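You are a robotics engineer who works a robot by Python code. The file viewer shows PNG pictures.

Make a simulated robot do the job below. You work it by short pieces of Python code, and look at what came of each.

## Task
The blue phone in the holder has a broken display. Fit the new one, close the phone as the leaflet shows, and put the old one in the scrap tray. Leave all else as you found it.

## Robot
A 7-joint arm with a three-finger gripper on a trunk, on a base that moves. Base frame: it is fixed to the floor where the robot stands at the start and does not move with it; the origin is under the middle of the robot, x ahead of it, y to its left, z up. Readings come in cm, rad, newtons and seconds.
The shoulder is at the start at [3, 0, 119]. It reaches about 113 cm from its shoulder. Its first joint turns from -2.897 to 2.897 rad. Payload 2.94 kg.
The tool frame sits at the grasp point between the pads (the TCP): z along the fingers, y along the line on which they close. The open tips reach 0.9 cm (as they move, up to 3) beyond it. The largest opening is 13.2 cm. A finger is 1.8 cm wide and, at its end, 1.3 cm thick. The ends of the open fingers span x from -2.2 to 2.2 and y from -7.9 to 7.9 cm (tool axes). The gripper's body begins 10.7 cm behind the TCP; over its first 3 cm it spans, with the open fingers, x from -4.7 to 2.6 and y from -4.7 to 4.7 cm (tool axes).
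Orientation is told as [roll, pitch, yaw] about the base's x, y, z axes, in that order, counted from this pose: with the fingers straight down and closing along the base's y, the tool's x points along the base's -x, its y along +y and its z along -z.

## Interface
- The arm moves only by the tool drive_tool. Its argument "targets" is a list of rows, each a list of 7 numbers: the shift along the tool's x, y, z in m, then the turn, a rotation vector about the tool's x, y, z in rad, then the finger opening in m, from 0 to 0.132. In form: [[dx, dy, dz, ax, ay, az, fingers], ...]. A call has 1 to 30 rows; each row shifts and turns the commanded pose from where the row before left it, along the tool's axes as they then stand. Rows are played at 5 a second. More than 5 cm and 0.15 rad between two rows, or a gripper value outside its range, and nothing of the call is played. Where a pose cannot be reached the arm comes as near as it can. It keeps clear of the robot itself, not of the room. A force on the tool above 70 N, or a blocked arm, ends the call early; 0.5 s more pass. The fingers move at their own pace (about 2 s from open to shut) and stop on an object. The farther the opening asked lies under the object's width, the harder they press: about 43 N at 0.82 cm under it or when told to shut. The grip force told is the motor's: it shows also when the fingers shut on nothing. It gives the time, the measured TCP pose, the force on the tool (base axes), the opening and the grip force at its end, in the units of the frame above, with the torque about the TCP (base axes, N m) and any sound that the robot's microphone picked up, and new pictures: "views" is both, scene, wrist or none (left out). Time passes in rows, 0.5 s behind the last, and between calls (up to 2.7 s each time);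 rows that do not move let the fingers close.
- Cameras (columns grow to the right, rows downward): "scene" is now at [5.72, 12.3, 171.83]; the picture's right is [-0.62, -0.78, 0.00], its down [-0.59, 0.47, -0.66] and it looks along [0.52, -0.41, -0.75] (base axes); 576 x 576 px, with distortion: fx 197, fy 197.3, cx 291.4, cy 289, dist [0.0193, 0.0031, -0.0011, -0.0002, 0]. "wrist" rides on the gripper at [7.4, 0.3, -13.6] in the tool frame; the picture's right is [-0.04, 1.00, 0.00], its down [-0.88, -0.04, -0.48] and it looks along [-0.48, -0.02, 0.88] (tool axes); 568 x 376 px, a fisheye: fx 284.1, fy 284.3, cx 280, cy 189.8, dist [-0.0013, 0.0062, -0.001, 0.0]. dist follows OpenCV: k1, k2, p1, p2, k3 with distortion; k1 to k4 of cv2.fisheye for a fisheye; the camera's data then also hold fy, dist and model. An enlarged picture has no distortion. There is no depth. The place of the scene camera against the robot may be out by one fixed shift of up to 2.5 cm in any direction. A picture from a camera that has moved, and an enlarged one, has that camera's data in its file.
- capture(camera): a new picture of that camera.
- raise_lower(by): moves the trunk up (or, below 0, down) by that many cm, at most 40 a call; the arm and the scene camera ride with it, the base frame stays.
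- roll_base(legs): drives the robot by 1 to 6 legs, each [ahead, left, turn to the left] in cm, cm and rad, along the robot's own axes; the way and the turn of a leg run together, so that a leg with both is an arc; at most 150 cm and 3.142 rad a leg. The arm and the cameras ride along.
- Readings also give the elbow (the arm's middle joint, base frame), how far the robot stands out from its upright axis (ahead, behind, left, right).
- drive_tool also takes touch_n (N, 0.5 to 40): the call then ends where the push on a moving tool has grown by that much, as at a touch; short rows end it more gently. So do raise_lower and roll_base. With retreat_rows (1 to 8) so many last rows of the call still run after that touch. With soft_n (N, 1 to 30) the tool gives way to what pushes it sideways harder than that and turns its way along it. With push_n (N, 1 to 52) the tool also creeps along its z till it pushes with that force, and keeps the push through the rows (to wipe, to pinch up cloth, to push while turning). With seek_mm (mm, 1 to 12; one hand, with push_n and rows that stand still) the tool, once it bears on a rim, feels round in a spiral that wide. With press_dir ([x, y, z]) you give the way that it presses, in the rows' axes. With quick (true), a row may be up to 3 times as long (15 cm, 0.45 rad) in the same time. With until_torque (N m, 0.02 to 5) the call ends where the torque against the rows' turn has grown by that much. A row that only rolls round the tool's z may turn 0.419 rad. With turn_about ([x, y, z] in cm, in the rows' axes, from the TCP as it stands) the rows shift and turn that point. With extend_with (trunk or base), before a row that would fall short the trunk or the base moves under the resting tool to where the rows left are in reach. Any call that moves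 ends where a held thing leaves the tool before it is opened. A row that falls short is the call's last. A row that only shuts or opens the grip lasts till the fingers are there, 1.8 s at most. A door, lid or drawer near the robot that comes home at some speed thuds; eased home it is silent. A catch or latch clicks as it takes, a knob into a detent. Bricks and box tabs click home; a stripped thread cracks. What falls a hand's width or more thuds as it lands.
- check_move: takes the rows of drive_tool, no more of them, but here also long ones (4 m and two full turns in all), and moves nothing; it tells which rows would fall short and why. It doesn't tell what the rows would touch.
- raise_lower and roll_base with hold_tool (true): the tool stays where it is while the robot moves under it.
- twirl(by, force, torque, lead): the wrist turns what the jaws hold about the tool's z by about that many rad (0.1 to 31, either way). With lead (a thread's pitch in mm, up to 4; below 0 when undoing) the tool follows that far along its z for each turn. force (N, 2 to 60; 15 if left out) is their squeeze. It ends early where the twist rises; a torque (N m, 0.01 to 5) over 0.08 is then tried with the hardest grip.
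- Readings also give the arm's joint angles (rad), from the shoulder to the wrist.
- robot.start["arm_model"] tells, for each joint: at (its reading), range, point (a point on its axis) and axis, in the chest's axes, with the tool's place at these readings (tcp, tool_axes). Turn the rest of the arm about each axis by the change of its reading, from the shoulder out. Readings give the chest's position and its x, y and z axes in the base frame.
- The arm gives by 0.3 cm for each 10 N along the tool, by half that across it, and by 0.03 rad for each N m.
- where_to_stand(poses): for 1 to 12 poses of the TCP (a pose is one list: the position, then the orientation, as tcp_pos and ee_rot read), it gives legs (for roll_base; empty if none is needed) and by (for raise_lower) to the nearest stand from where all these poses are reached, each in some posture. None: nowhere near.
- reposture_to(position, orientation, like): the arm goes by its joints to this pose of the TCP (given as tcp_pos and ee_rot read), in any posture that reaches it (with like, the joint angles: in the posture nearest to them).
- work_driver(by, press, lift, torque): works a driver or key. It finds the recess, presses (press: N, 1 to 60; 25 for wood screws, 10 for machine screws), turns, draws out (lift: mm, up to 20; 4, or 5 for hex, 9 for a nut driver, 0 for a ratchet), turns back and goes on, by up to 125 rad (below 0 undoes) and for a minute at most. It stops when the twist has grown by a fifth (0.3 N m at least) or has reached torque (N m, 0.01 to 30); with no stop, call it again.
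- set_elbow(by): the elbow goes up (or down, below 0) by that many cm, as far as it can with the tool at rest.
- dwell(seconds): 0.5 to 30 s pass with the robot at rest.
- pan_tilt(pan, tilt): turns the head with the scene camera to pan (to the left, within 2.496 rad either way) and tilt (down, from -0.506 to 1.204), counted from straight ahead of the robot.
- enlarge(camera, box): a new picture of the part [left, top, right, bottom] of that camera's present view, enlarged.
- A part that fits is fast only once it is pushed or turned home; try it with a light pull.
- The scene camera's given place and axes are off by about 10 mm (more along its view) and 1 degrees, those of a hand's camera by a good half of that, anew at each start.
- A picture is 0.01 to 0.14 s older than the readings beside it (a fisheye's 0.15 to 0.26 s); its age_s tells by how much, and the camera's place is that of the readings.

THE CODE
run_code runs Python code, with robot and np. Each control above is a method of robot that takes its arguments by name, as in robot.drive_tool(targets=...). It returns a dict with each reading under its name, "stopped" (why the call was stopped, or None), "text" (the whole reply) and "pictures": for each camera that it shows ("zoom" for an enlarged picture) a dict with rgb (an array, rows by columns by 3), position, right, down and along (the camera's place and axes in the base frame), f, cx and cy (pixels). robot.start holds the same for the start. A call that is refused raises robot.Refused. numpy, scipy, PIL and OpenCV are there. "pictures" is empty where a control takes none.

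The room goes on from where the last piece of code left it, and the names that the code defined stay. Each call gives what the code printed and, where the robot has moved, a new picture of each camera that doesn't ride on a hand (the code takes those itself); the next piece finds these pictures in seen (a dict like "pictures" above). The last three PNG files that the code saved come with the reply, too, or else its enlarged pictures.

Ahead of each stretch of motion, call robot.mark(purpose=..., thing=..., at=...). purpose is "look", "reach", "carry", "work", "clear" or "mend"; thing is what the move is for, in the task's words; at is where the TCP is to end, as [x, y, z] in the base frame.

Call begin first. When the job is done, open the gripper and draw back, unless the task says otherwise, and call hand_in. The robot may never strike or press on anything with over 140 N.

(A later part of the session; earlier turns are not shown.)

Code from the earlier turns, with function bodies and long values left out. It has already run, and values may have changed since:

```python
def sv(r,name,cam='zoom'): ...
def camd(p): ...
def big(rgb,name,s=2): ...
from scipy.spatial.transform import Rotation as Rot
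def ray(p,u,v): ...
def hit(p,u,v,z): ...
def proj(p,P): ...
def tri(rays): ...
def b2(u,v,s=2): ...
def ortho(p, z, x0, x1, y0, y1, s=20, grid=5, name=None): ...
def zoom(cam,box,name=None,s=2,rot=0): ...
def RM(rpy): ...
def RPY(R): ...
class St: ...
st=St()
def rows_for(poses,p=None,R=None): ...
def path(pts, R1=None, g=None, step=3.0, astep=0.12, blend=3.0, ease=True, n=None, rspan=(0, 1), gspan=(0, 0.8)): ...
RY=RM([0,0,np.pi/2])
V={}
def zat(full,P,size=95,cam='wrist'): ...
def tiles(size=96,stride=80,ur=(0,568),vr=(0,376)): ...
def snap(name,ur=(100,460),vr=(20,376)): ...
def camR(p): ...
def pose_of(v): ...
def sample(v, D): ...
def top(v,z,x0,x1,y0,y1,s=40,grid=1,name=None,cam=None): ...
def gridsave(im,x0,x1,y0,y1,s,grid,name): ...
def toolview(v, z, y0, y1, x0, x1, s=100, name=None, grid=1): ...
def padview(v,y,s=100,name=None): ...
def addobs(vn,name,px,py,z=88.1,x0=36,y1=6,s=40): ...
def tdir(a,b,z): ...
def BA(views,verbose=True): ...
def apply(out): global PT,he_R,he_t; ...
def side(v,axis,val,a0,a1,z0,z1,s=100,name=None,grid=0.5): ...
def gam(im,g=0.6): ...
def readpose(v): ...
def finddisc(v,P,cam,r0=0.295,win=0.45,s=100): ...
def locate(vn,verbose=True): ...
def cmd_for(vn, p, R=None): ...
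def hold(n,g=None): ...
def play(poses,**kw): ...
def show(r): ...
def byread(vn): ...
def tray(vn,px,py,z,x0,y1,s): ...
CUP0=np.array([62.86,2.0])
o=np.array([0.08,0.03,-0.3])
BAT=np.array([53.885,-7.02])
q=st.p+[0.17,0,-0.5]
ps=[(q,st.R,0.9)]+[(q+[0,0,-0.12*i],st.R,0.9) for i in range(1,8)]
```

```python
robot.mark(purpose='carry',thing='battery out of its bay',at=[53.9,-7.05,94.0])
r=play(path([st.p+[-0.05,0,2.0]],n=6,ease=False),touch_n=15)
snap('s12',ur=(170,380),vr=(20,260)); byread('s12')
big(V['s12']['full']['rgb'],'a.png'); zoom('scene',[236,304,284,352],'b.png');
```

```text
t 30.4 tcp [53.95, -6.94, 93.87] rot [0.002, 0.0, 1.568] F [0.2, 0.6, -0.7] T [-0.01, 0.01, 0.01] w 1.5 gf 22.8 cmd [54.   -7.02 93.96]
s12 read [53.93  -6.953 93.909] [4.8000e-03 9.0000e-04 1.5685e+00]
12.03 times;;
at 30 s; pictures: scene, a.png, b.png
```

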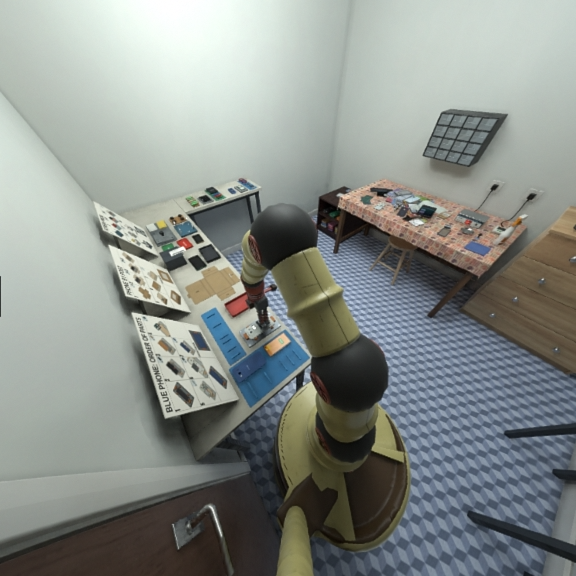

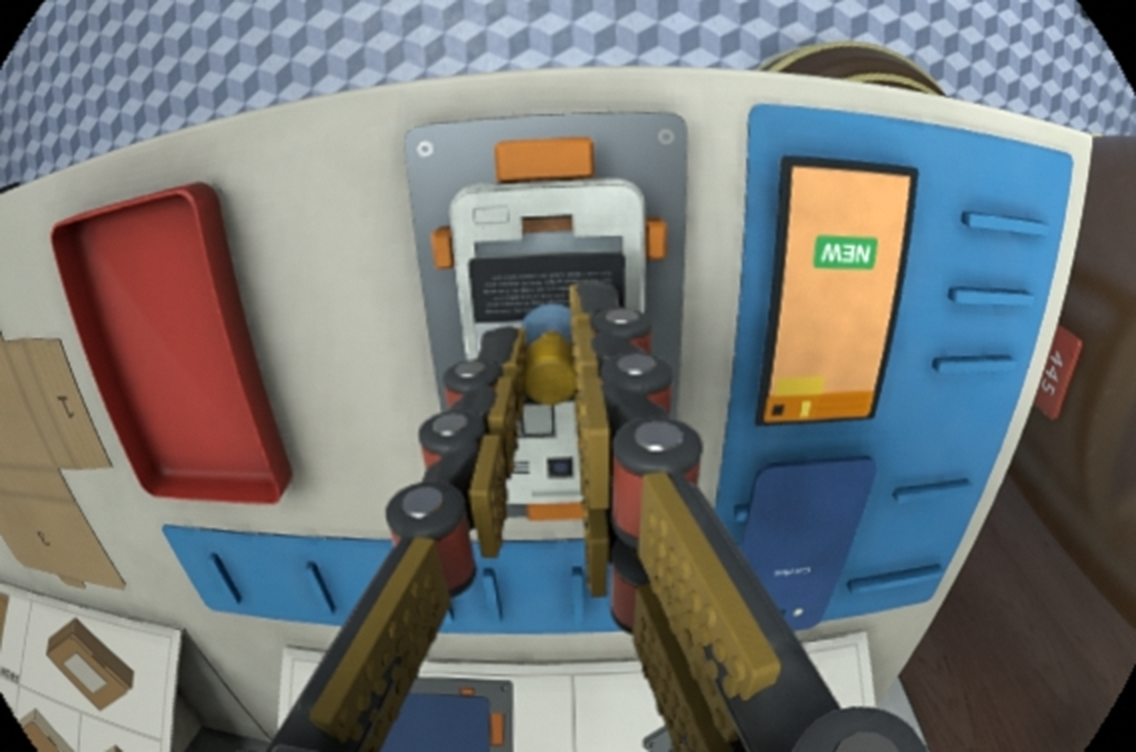

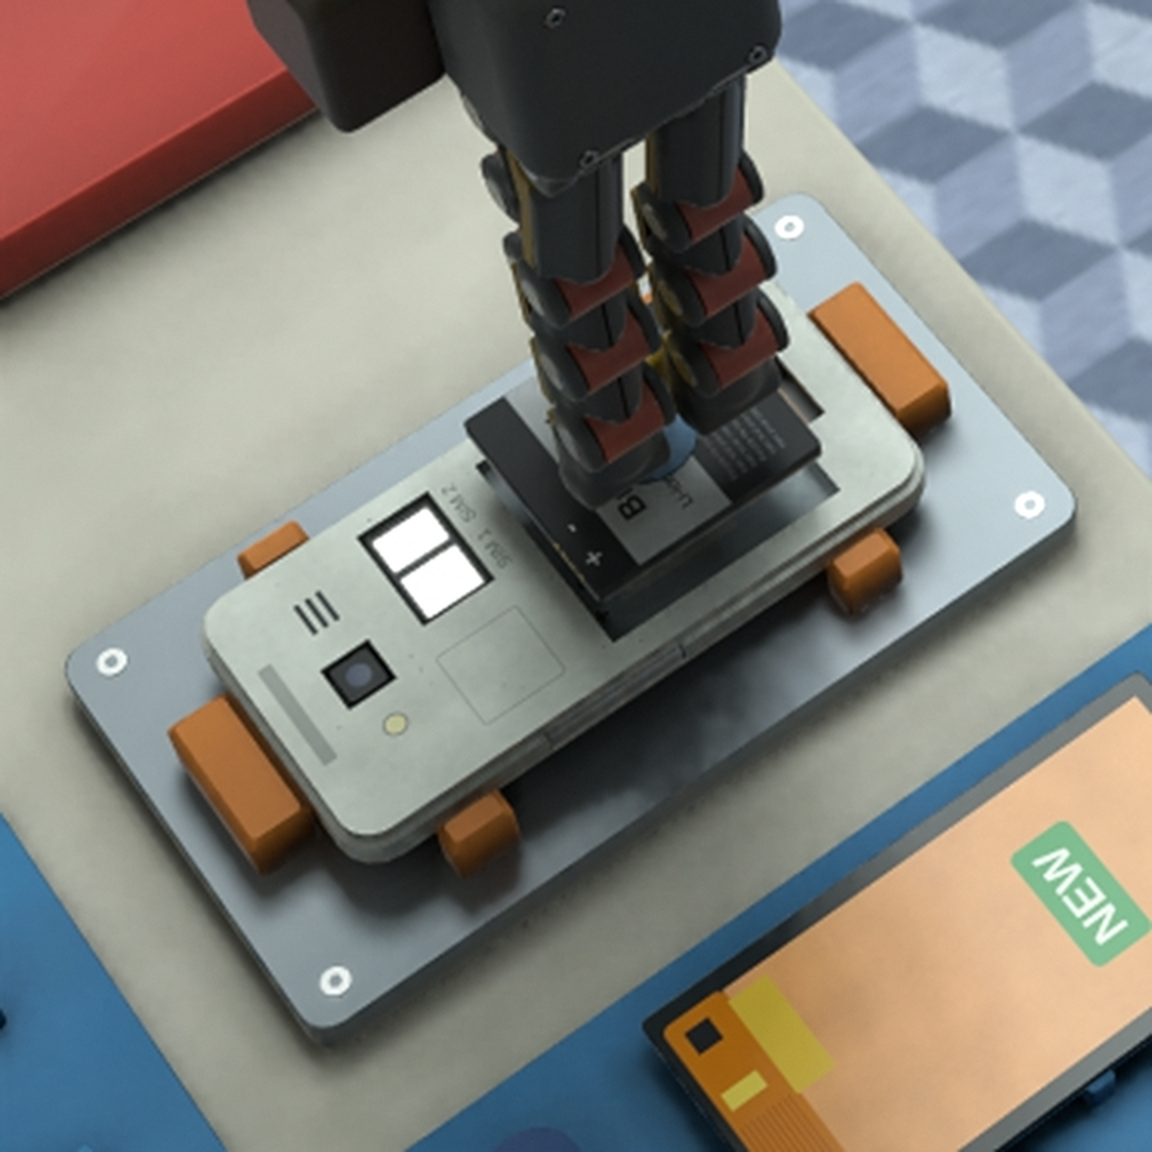

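```python
BATM=np.array([59.8,10.9])
robot.mark(purpose='carry',thing='battery to the mat',at=[59.8,10.9,90.65])
play(path([np.r_[BATM,94.0],np.r_[BATM,91.1]],RY,step=2.2,blend=2.5))
r=play(path([st.p+[0,0,-1.1]],n=8,ease=False),touch_n=5)
snap('s13',ur=(170,380),vr=(60,260)); byread('s13')
top(V['s13'],86.4,54,66,5,17,s=70,name='a.png'); zoom('scene',[200,305,248,353],'b.png');
```

```text
t 33.2 tcp [59.92, 10.93, 90.83] rot [0.002, 0.0, 1.568] F [0.6, 0.2, -0.3] T [-0.02, 0.01, 0.02] w 1.5 gf 23.4 cmd [59.8 10.9 91.1]
t 34.8 tcp [59.82, 11.02, 90.63] rot [0.002, 0.0, 1.568] F [1.2, -0.3, 0.3] T [-0.03, -0.02, 0.03] w 1.5 gf 23.6 cmd [59.8  10.9  90.63]
    stopped in row 5: the force on the tool changed by as much as was asked; the commanded pose now lies on the row's line, as far along as the tool got
s13 read [59.7   11.062 90.691] [0.0045 0.0018 1.5704]
12.03 times;;
at 35 s; pictures: scene, a.png, b.png
```

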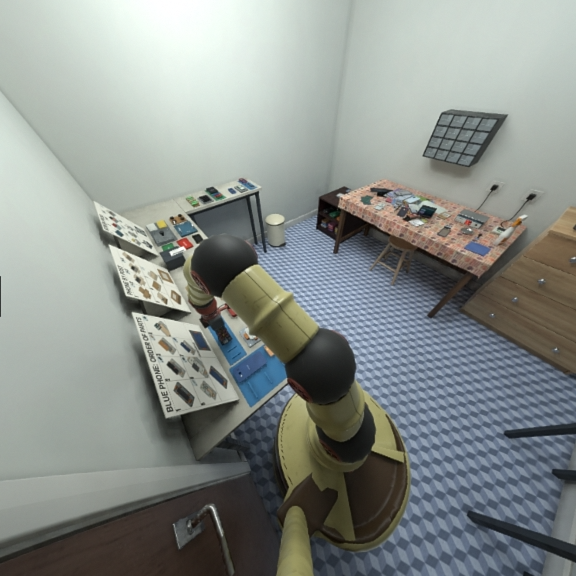

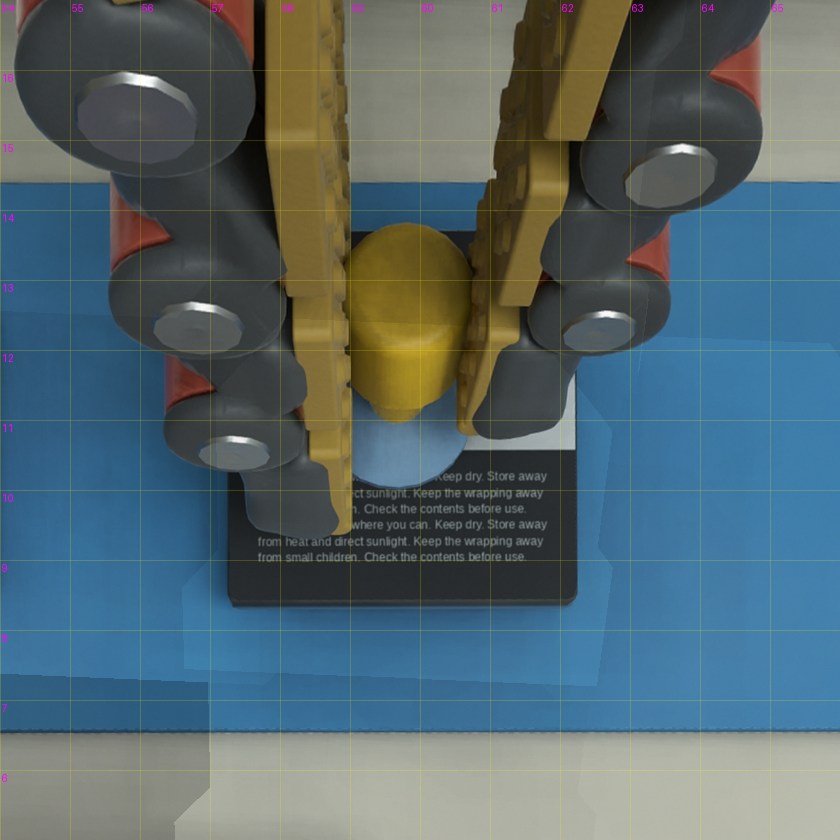

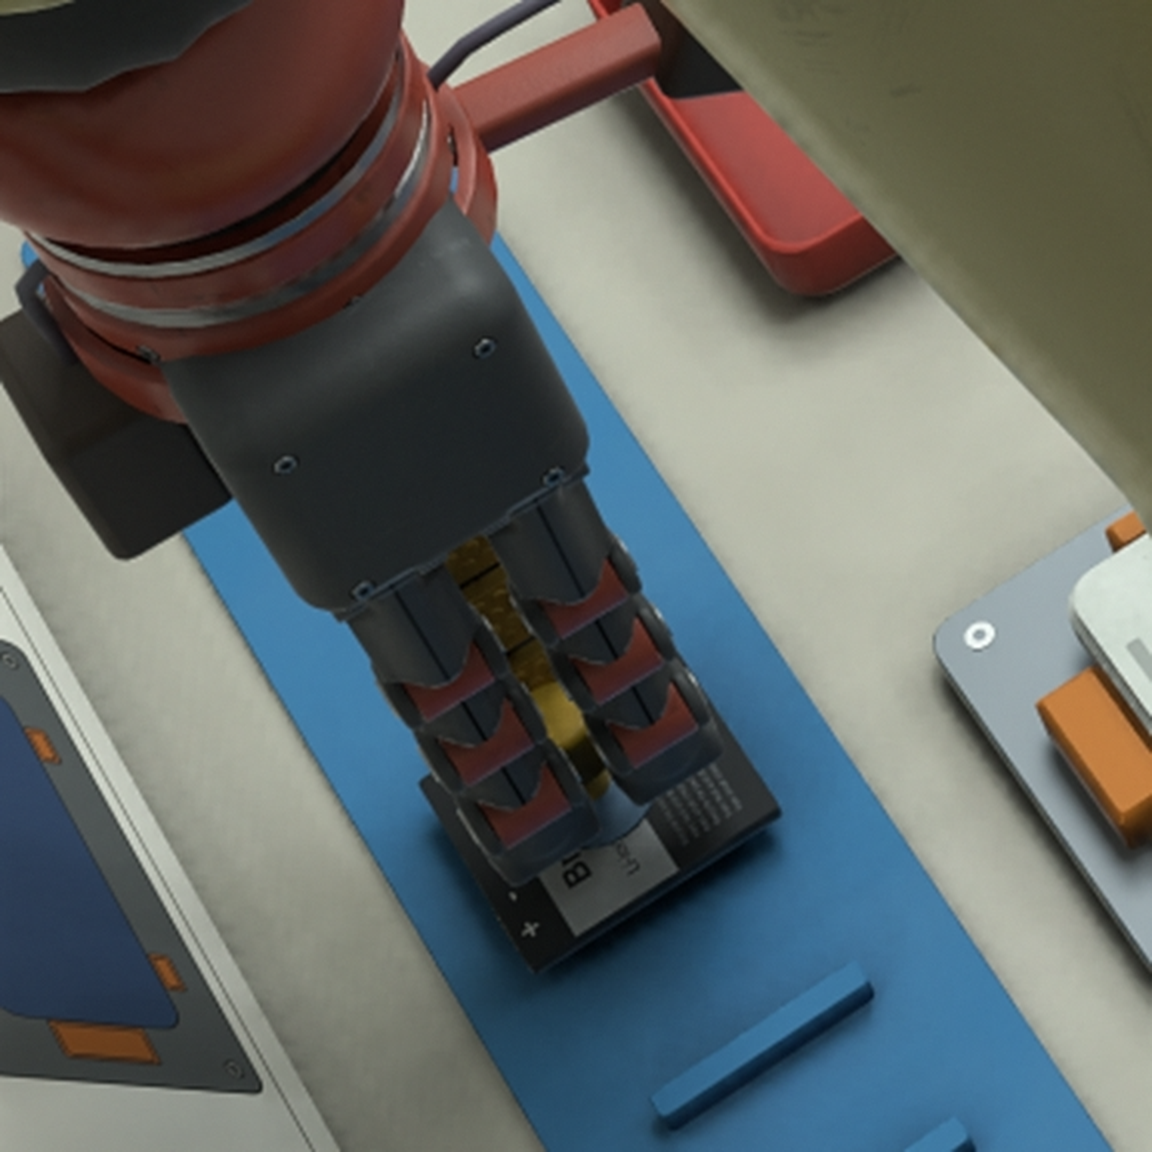

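```python
robot.mark(purpose='work',thing='peel the suction cup off the battery',at=[59.8,10.0,90.6])
CL=4.27
def tiltposes(p0,Rb,angles,press,axis=np.array([1.,0,0]),rim=1.1,g=None):
    lean=np.cross(axis,[0,0,1.]); out=[]
    for a,pr in zip(angles,np.broadcast_to(press,len(angles))):
        piv=p0+lean*rim+[0,0,-CL]; M=Rot.from_rotvec(axis*a).as_matrix()
        out.append((piv+M@(p0-piv)+[0,0,-pr],M@Rb,st.g if g is None else g))
    return out
pk=st.p.copy()
r=play(tiltposes(pk,RY,[0,0.04,0.09,0.14,0.2],0.25))
snap('s14',ur=(170,380),vr=(20,260)); byread('s14')
top(V['s14'],86.4,54,66,5,17,s=70,name='a.png'); zoom('scene',[200,305,248,353],'b.png');
```

```text
t 36.3 tcp [59.75, 10.2, 90.69] rot [0.0, -0.204, 1.572] F [-1.4, 1.8, 6.1] T [0.03, 0.06, 0.01] w 1.48 gf 23.6 cmd [59.8  10.03 90.51]
s14 read [59.712 10.19  90.753] [ 1.0000e-04 -2.0130e-01  1.5722e+00]
12.03 times;;
at 36 s; pictures: scene, a.png, b.png
```

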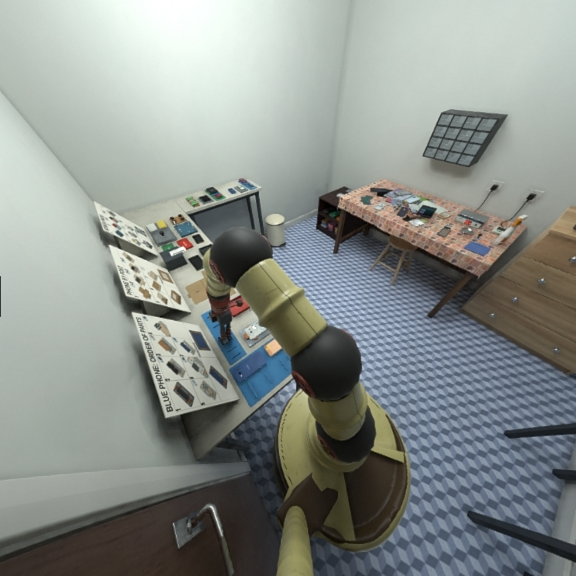

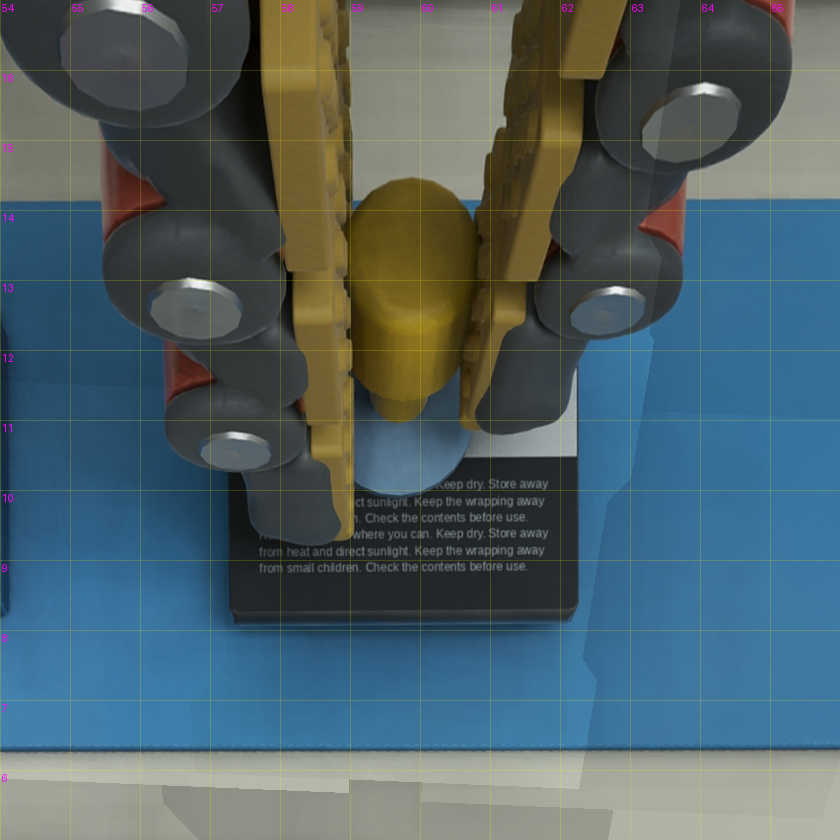

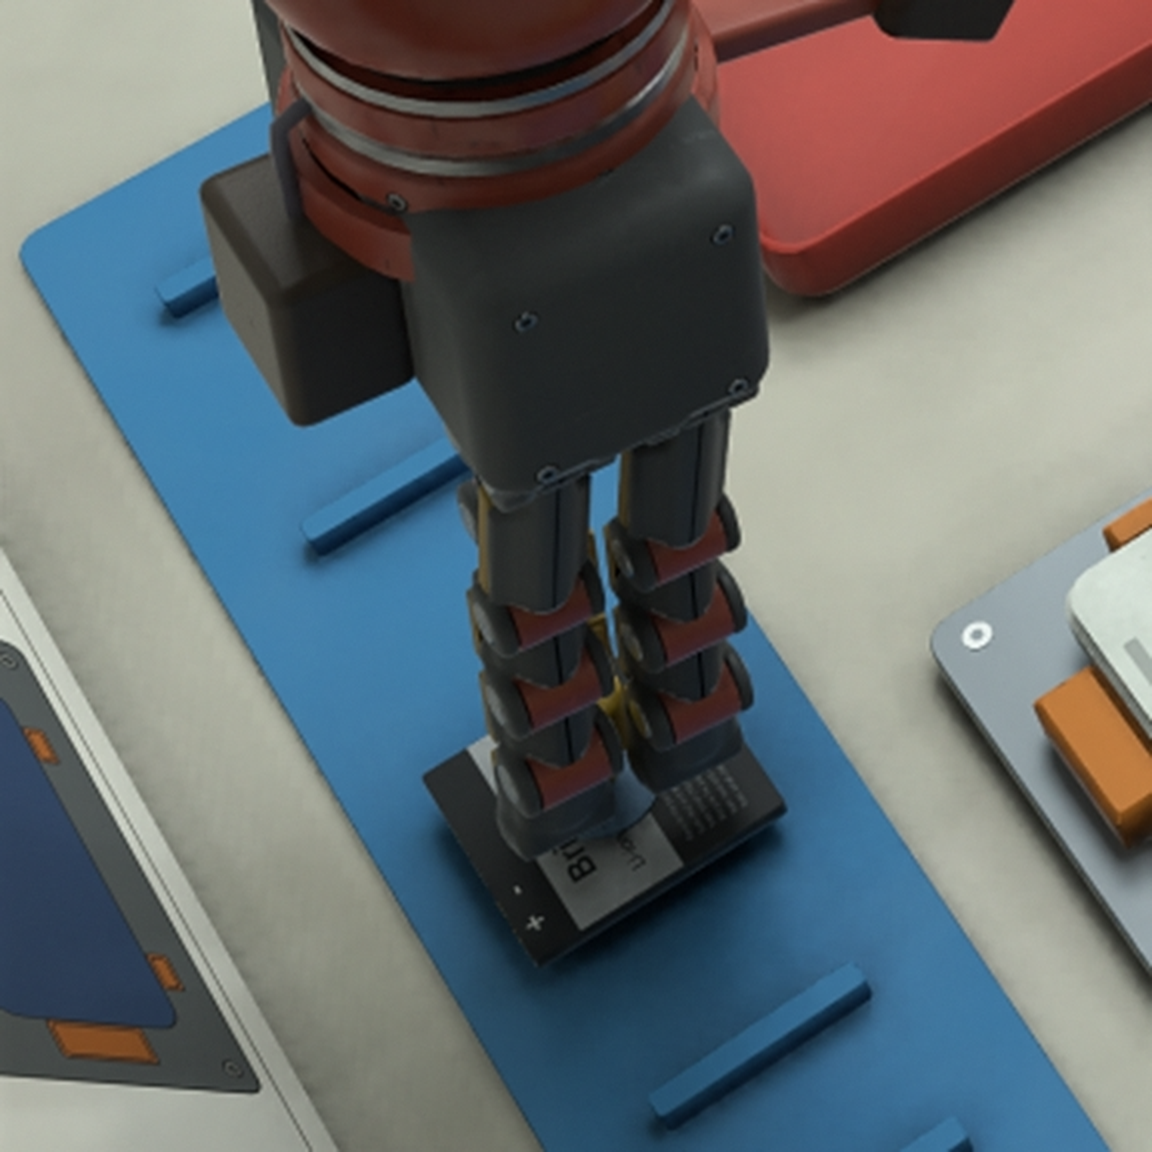

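```python
def cupcmp(names,name='a.png'):
    ims=[toolview(V[k],CL,-1.6,1.6,-2,3.5,s=130) for k in names]
    gridsave(np.hstack(ims),0,3.2*len(names),-2,3.5,130,0.5,name)
cupcmp(['s10','s13','s14'])
```

```text
at 36 s; pictures: a.png
```

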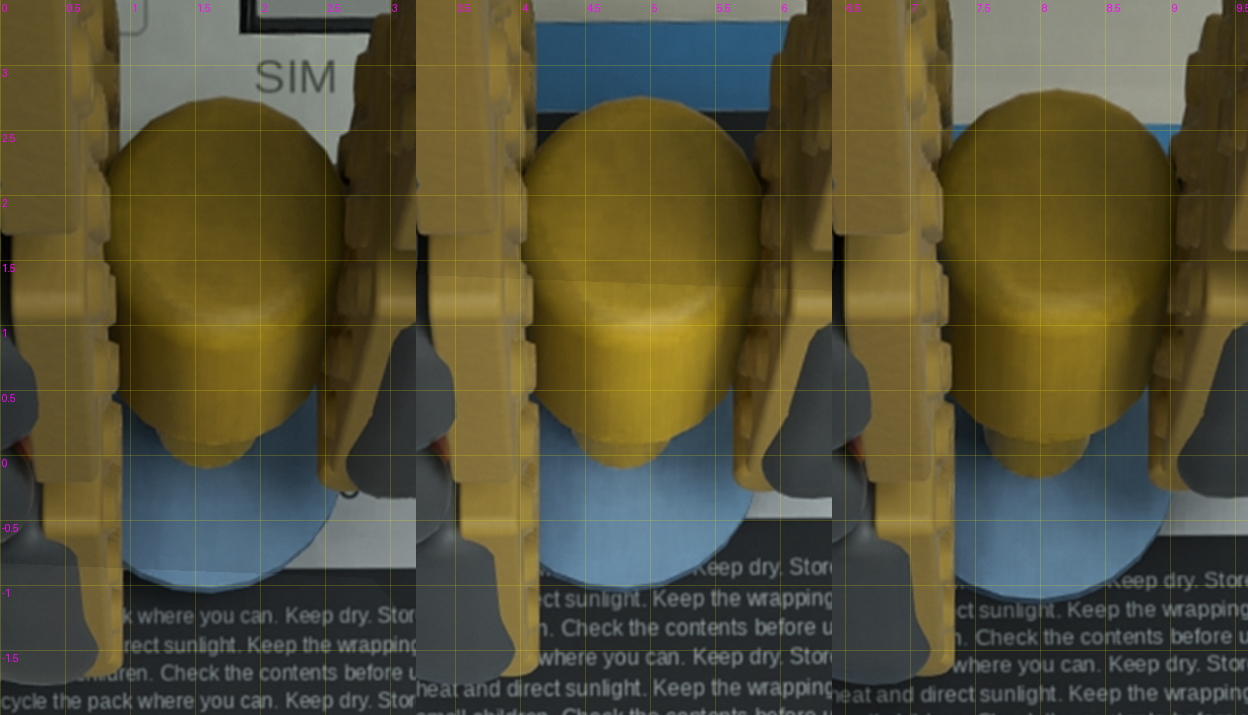

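```python
robot.mark(purpose='clear',thing='battery',at=[59.8,10.0,92])
r=play(path([st.p+[0,0,1.3]],n=3))
snap('s15',ur=(170,380),vr=(20,260)); byread('s15')
top(V['s15'],86.4,54,66,5,17,s=70,name='a.png'); zoom('scene',[200,305,248,353],'b.png'); cupcmp(['s10','s14','s15'],'c.png')
```

```text
t 37.8 tcp [59.66, 10.05, 91.85] rot [0.003, -0.2, 1.571] F [-0.6, -0.3, -1.1] T [-0.01, 0.02, 0.02] w 1.48 gf 23.1 cmd [59.8  10.03 91.81]
s15 read [59.601 10.076 91.861] [ 0.0033 -0.198   1.5729]
12.03 times;;
at 38 s; pictures: scene, a.png, b.png, c.png
```

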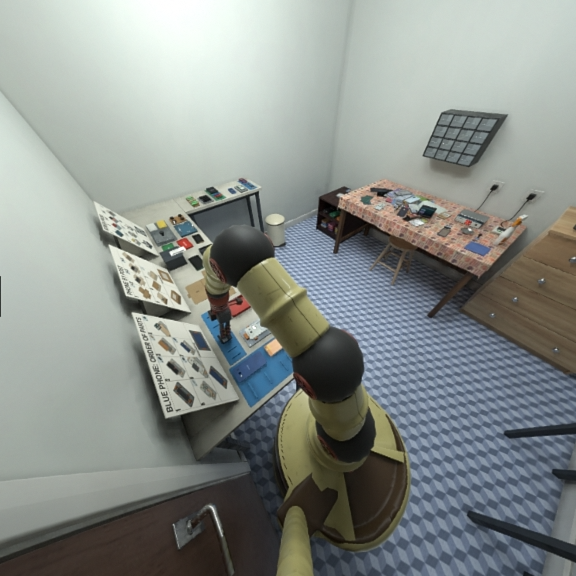

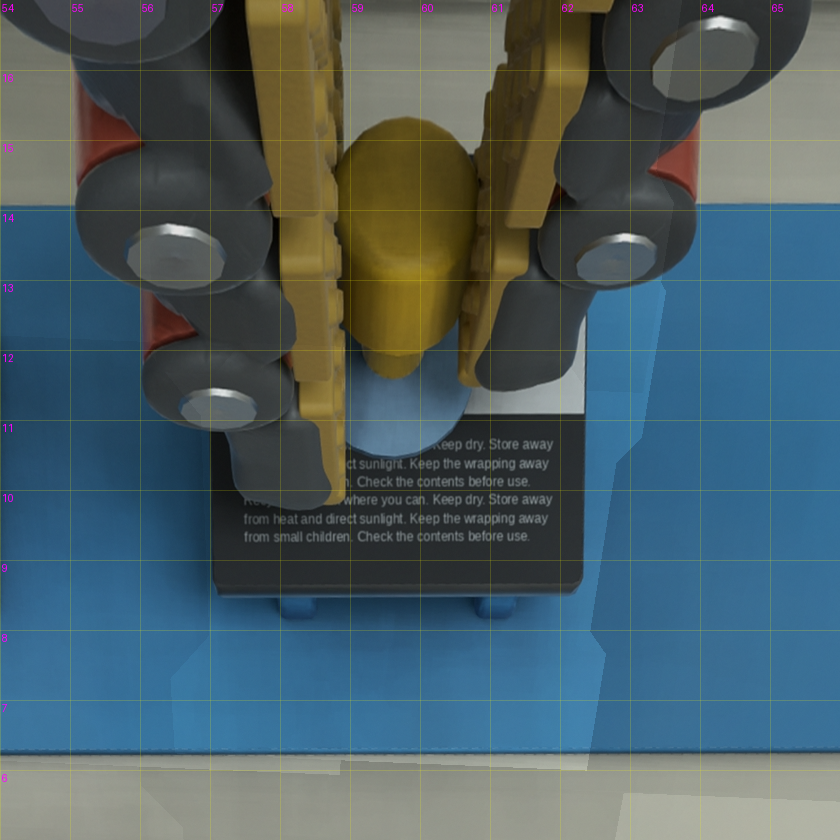

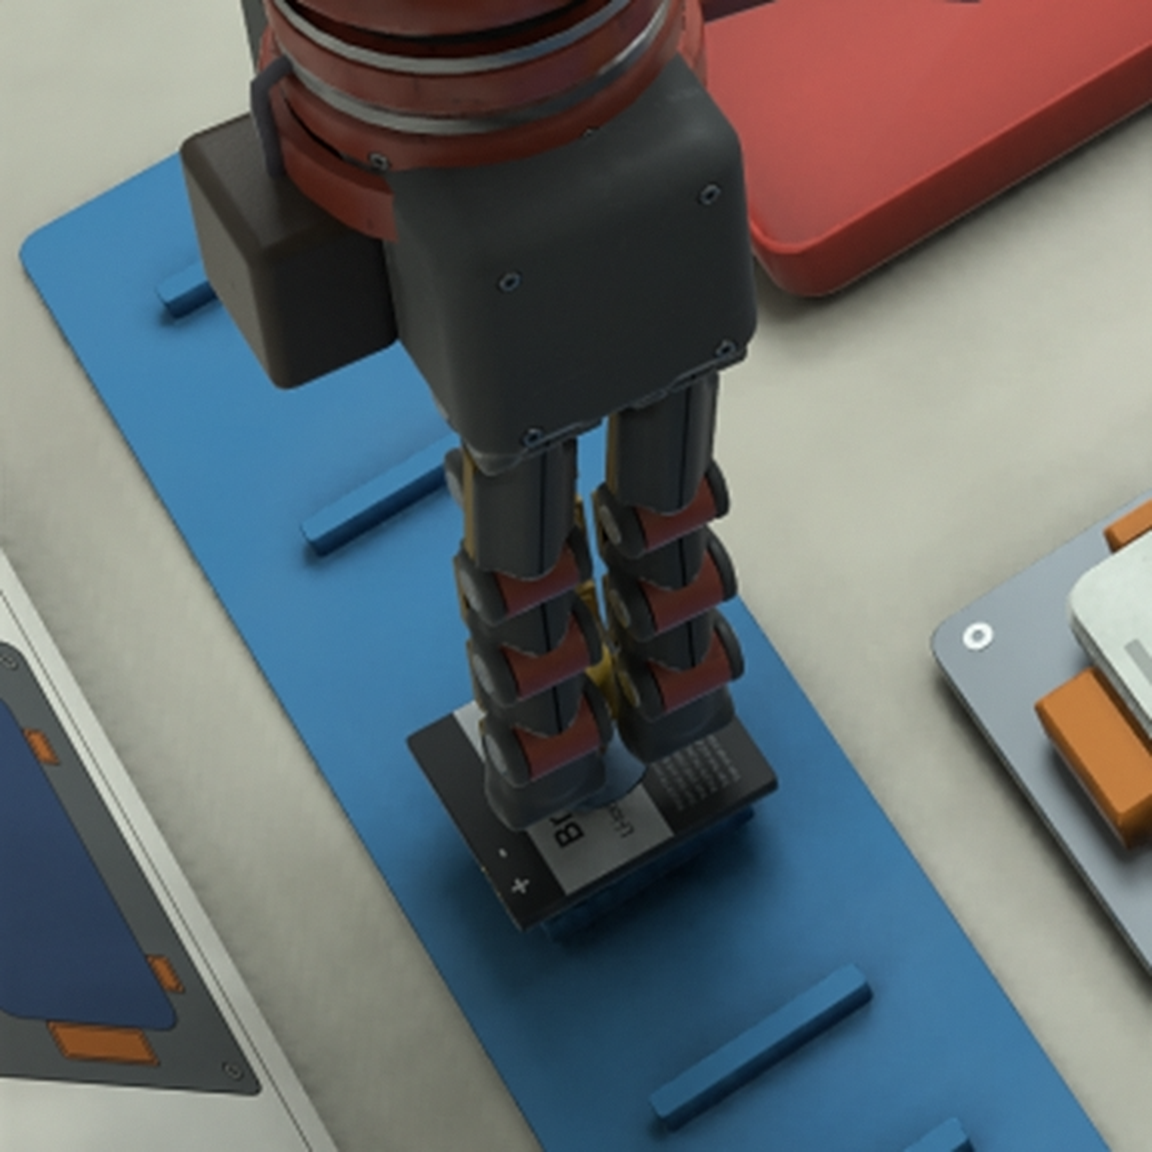

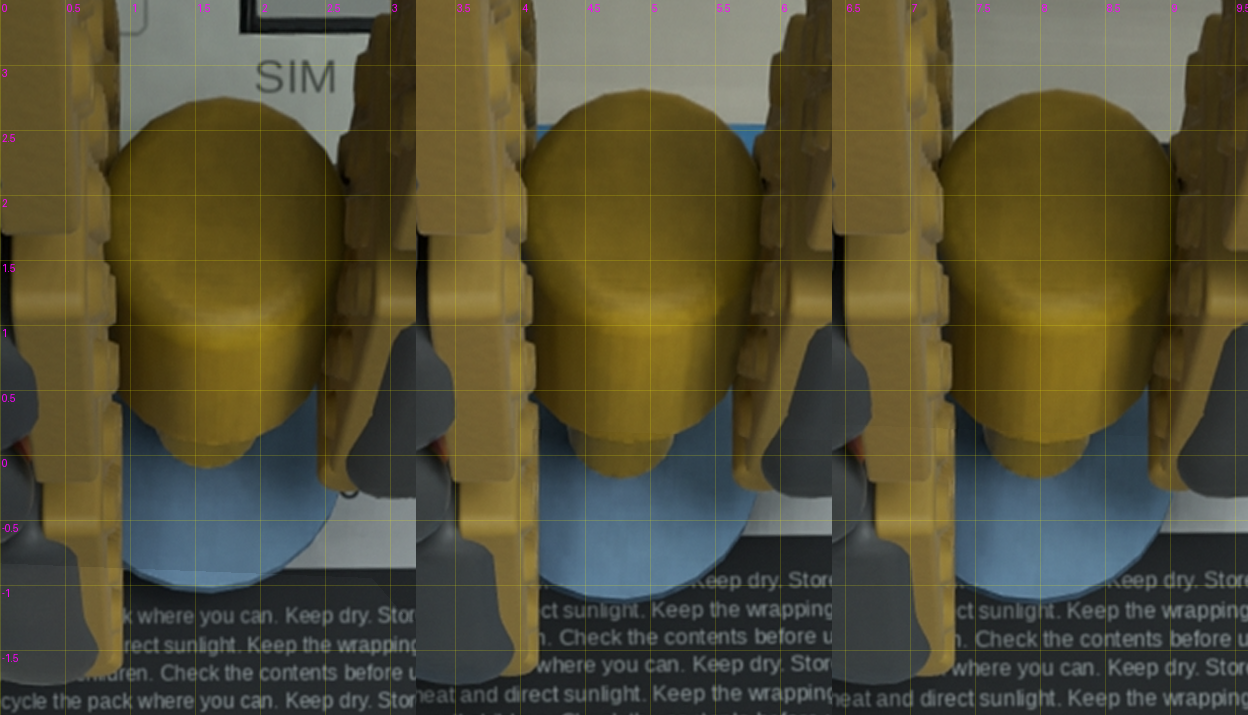

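```python
robot.mark(purpose='mend',thing='peel the suction cup off the battery',at=[59.8,9.0,90.5])
ps=tiltposes(pk,RY,[0.2,0.2,0.2,0.27,0.34,0.41,0.46],[-0.5,-0.05,0.25,0.25,0.25,0.25,0.25],g=0)
r=play(ps)
snap('s16',ur=(170,380),vr=(20,260)); byread('s16')
top(V['s16'],86.4,54,66,5,17,s=70,name='a.png'); zoom('scene',[200,305,248,353],'b.png'); cupcmp(['s10','s15','s16'],'c.png')
```

```text
t 39.6 tcp [59.81, 8.84, 90.94] rot [-0.001, -0.46, 1.57] F [-1.6, 0.5, 7.7] T [0.04, 0.05, -0.01] w 1.48 gf 43.2 cmd [59.8   8.89 90.42]
s16 read [59.74   8.817 90.94 ] [-0.0018 -0.4573  1.5718]
12.03 times;;
at 40 s; pictures: scene, a.png, b.png, c.png
```

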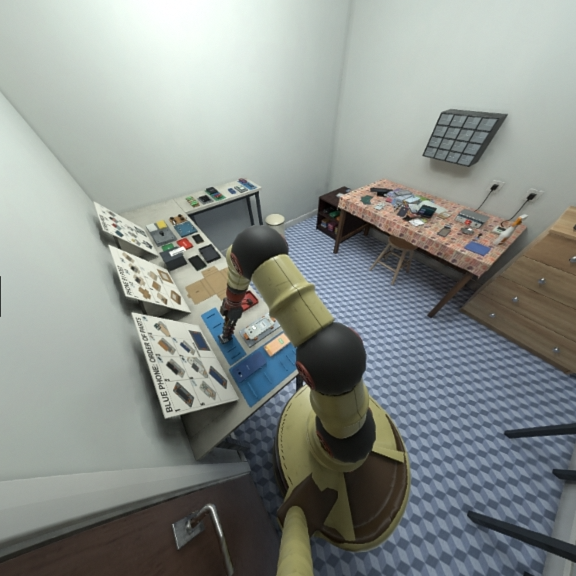

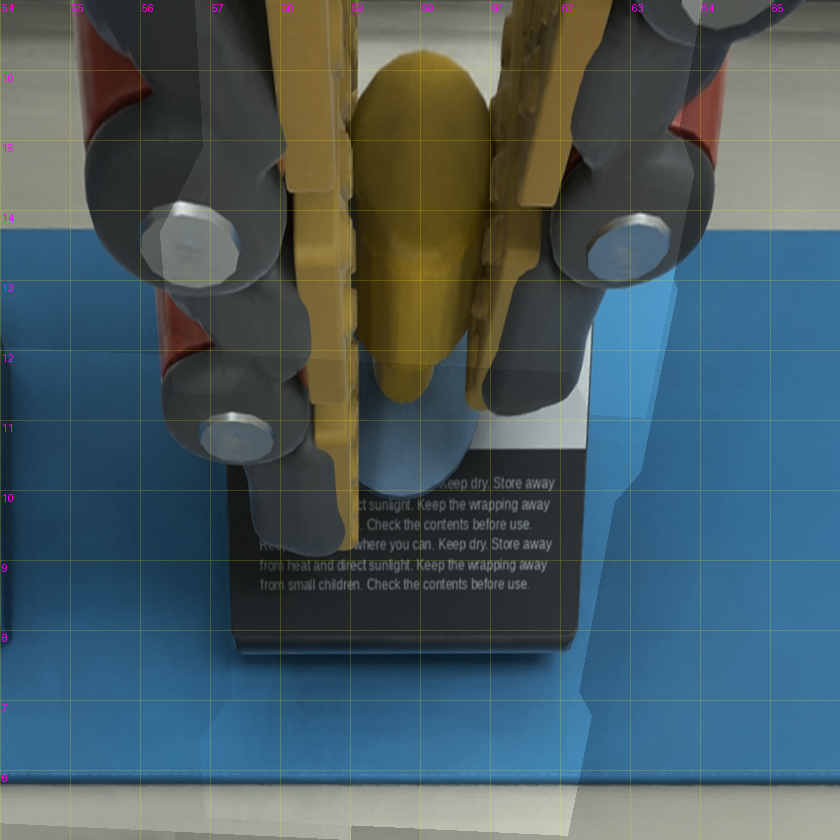

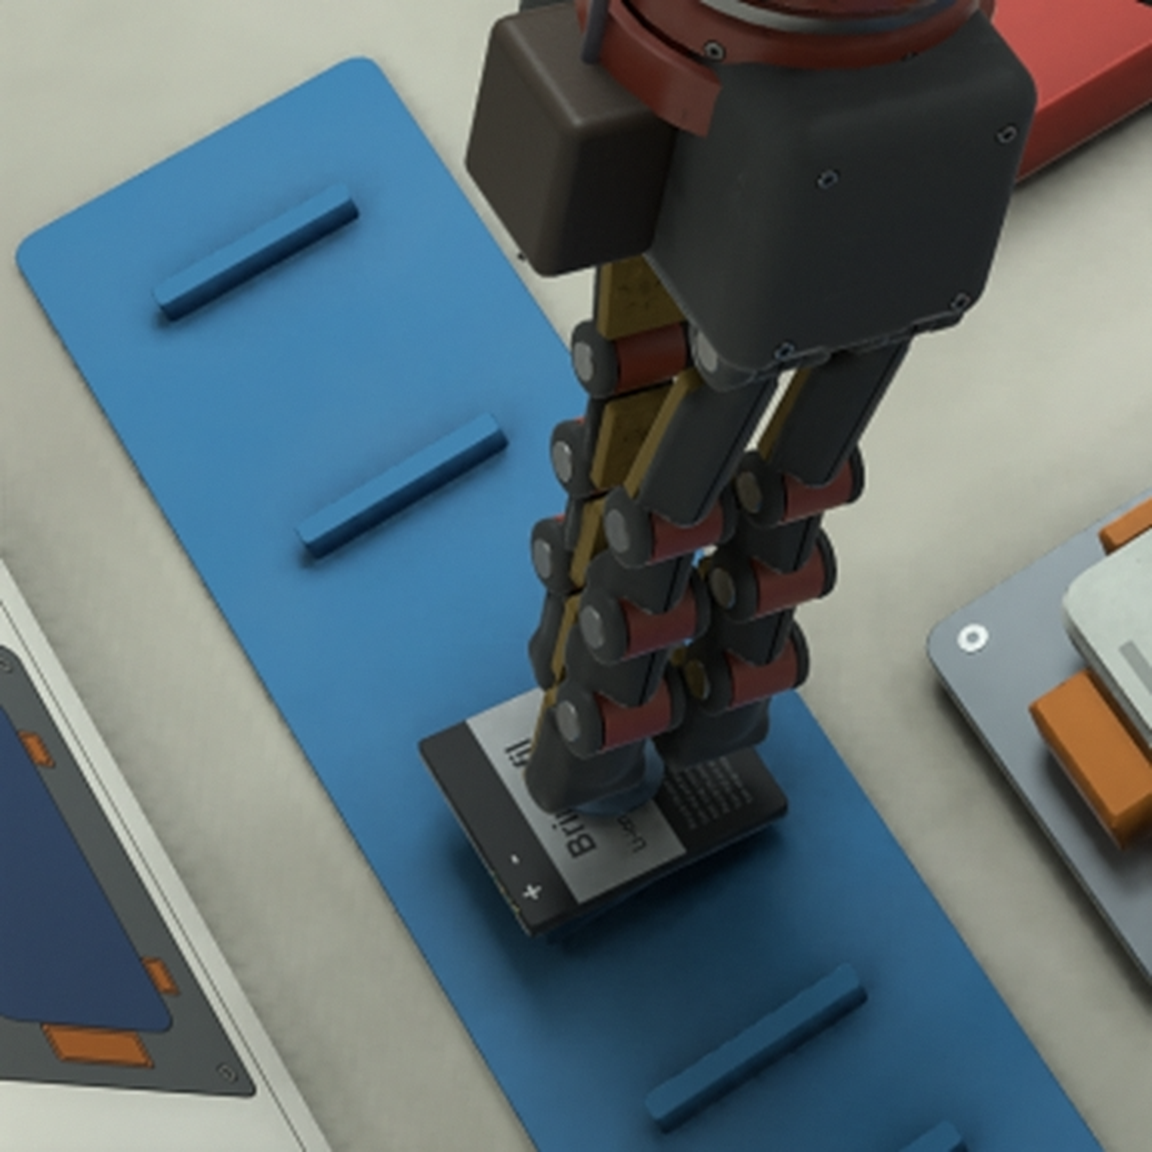

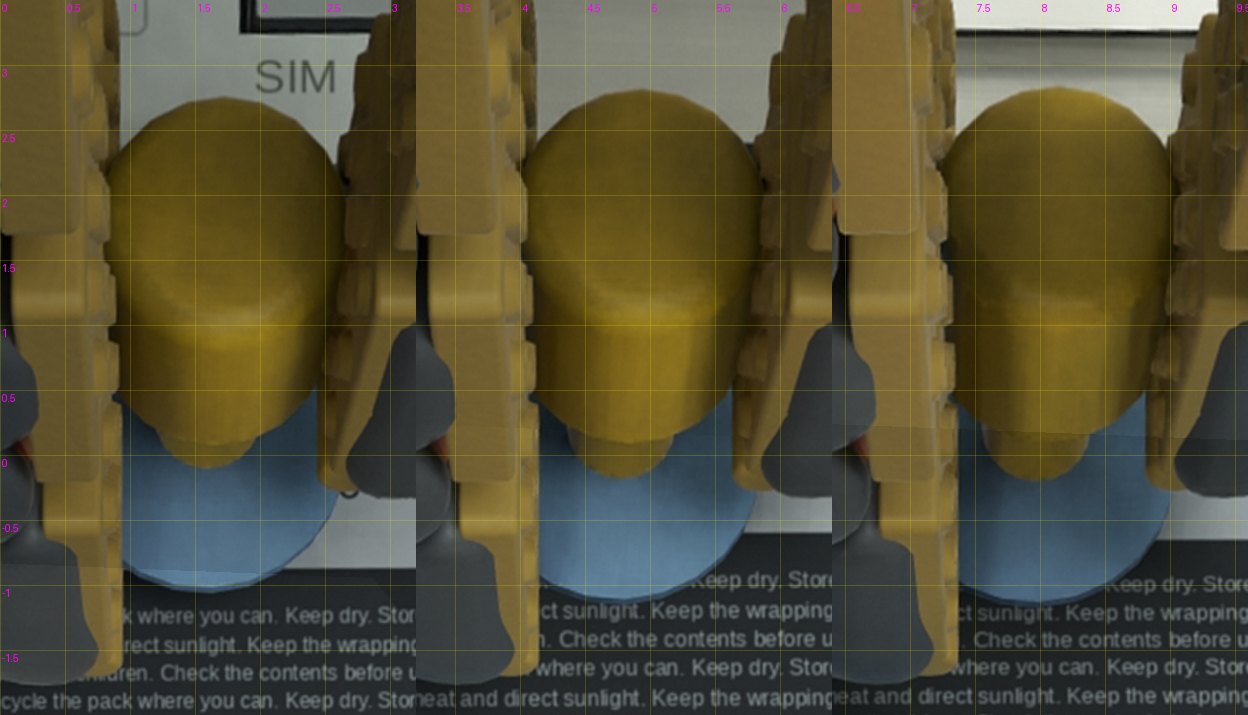

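```python
ps=tiltposes(pk,RY,[0.46]*3,[0.35,0.45,0.55],g=0)
r=play(ps)
snap('s17',ur=(170,380),vr=(20,260)); byread('s17')
top(V['s17'],86.4,54,66,5,17,s=70,name='a.png'); zoom('scene',[200,305,248,353],'b.png'); cupcmp(['s10','s16','s17'],'c.png')
```

```text
t 40.3 tcp [59.82, 8.8, 90.54] rot [-0.003, -0.46, 1.57] F [0.9, -1.0, 8.6] T [0.05, -0.05, 0.01] w 1.48 gf 43.4 cmd [59.8   8.89 90.12]
s17 read [59.777  8.863 90.574] [-0.0044 -0.4587  1.5719]
12.03 times;;
at 40 s; pictures: scene, a.png, b.png, c.png
```

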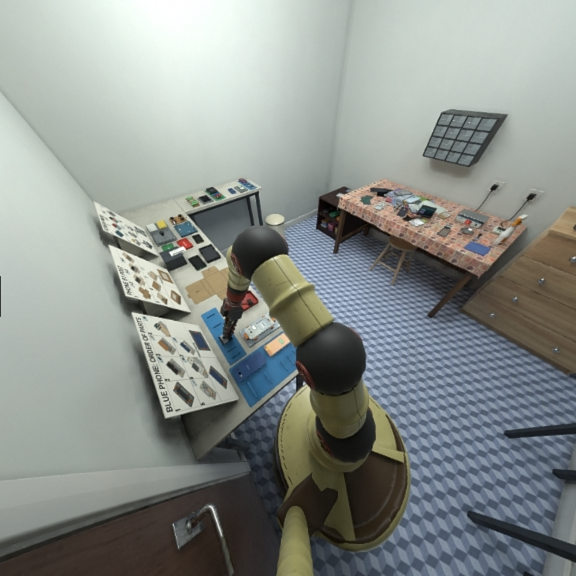

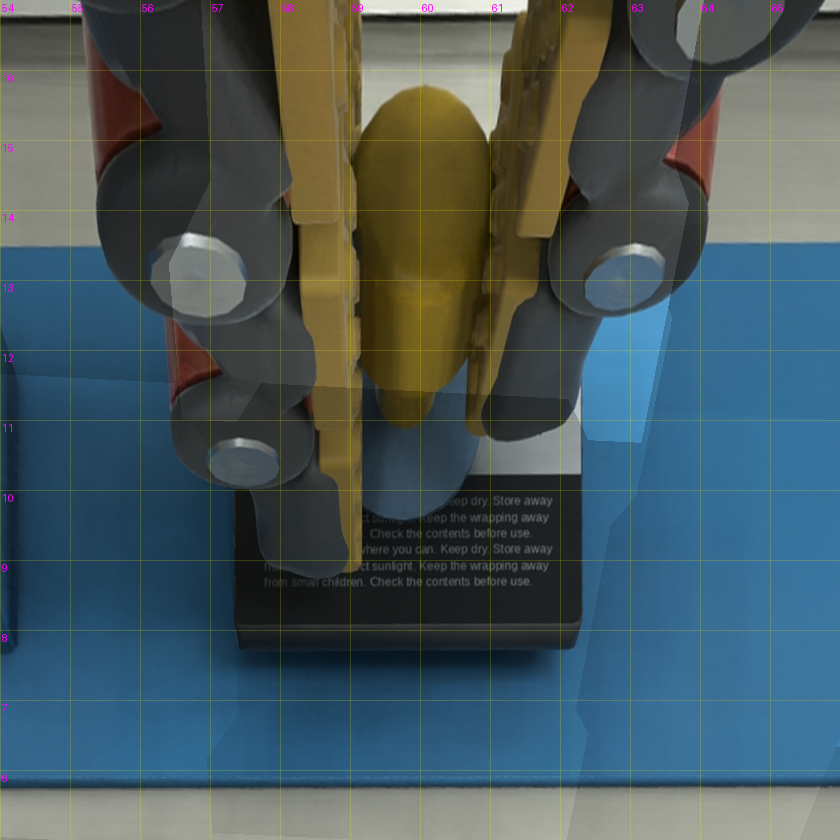

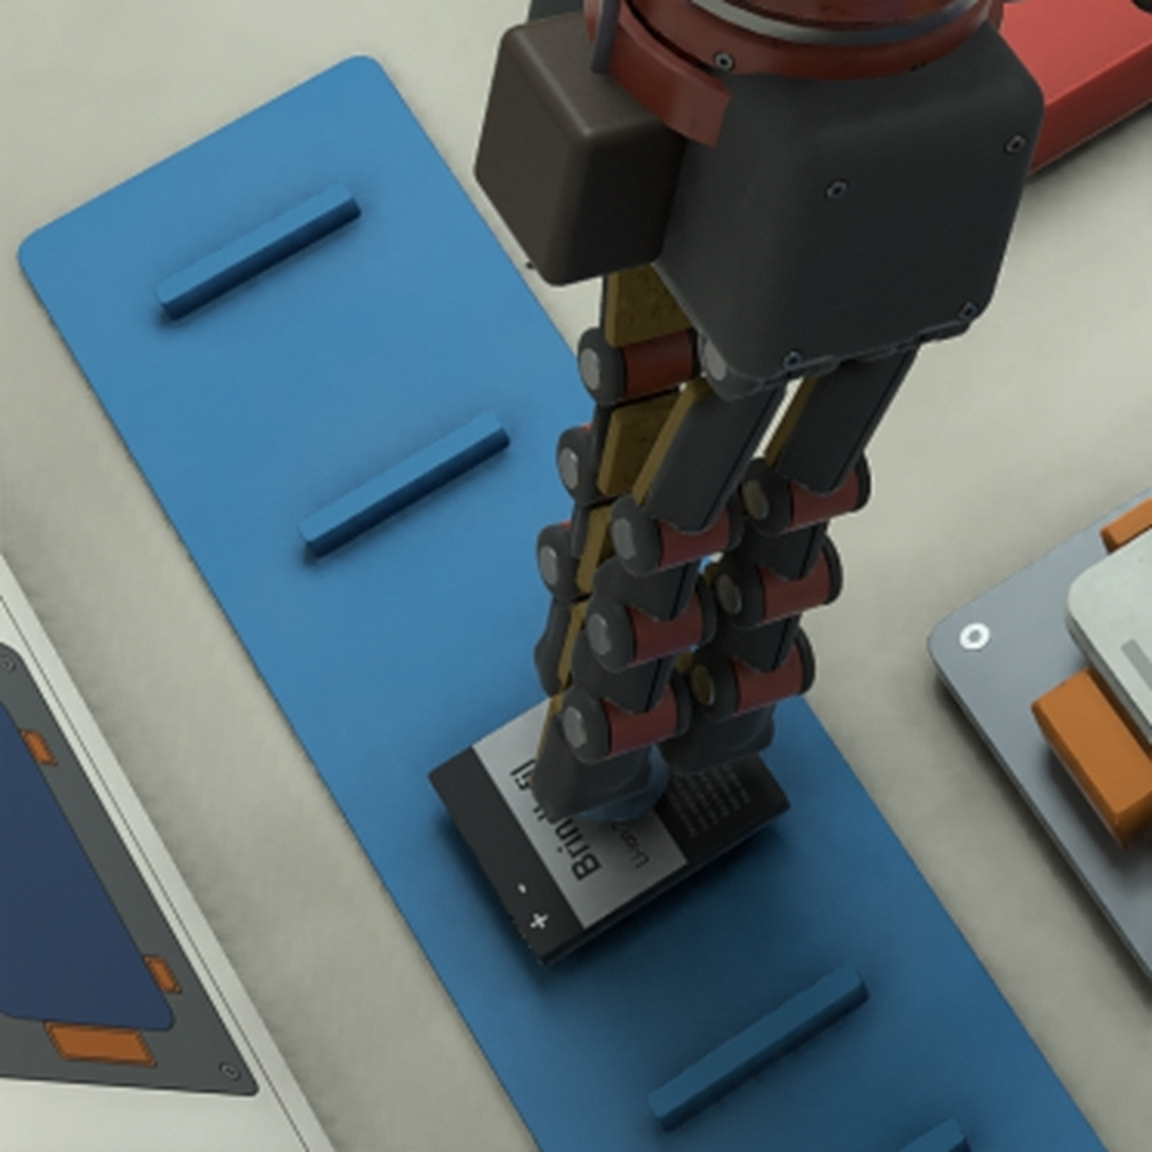

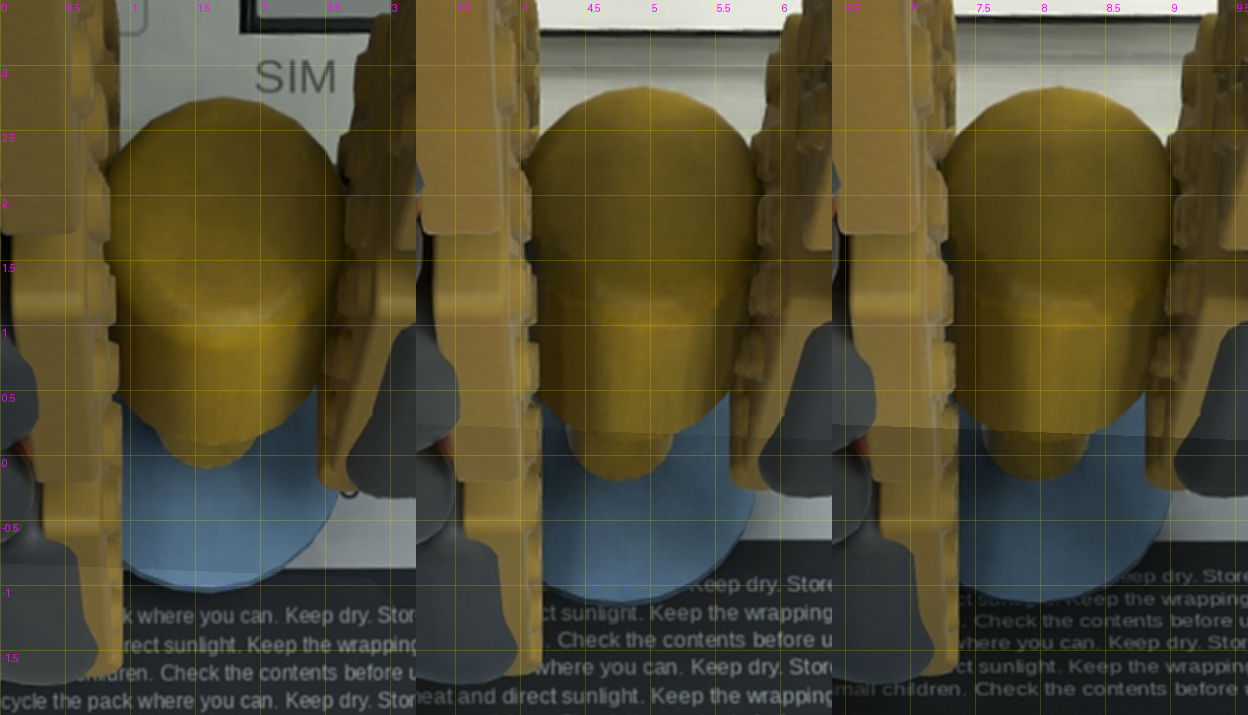

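```python
robot.mark(purpose='clear',thing='battery',at=[59.8,8.5,92.5])
def Rx(a): return Rot.from_rotvec([a,0,0]).as_matrix()
def Rz(a): return Rot.from_rotvec([0,0,a]).as_matrix()
r=play(path([st.p+[0,0,2.2]],Rx(0.36)@RY,n=3,rspan=(0.4,1)))
snap('s18',ur=(170,380),vr=(60,260)); byread('s18')
top(V['s18'],86.4,54,66,5,17,s=70,name='a.png'); cupcmp(['s10','s17','s18'],'c.png')
```

```text
t 41.4 tcp [59.62, 8.92, 92.42] rot [-0.003, -0.358, 1.568] F [-0.7, 0.6, -0.4] T [-0.01, -0.02, 0.0] w 1.48 gf 42.6 cmd [59.8   8.89 92.32]
s18 read [59.535  8.865 92.422] [-0.0025 -0.3592  1.5675]
at 41 s; pictures: scene, a.png, c.png
```

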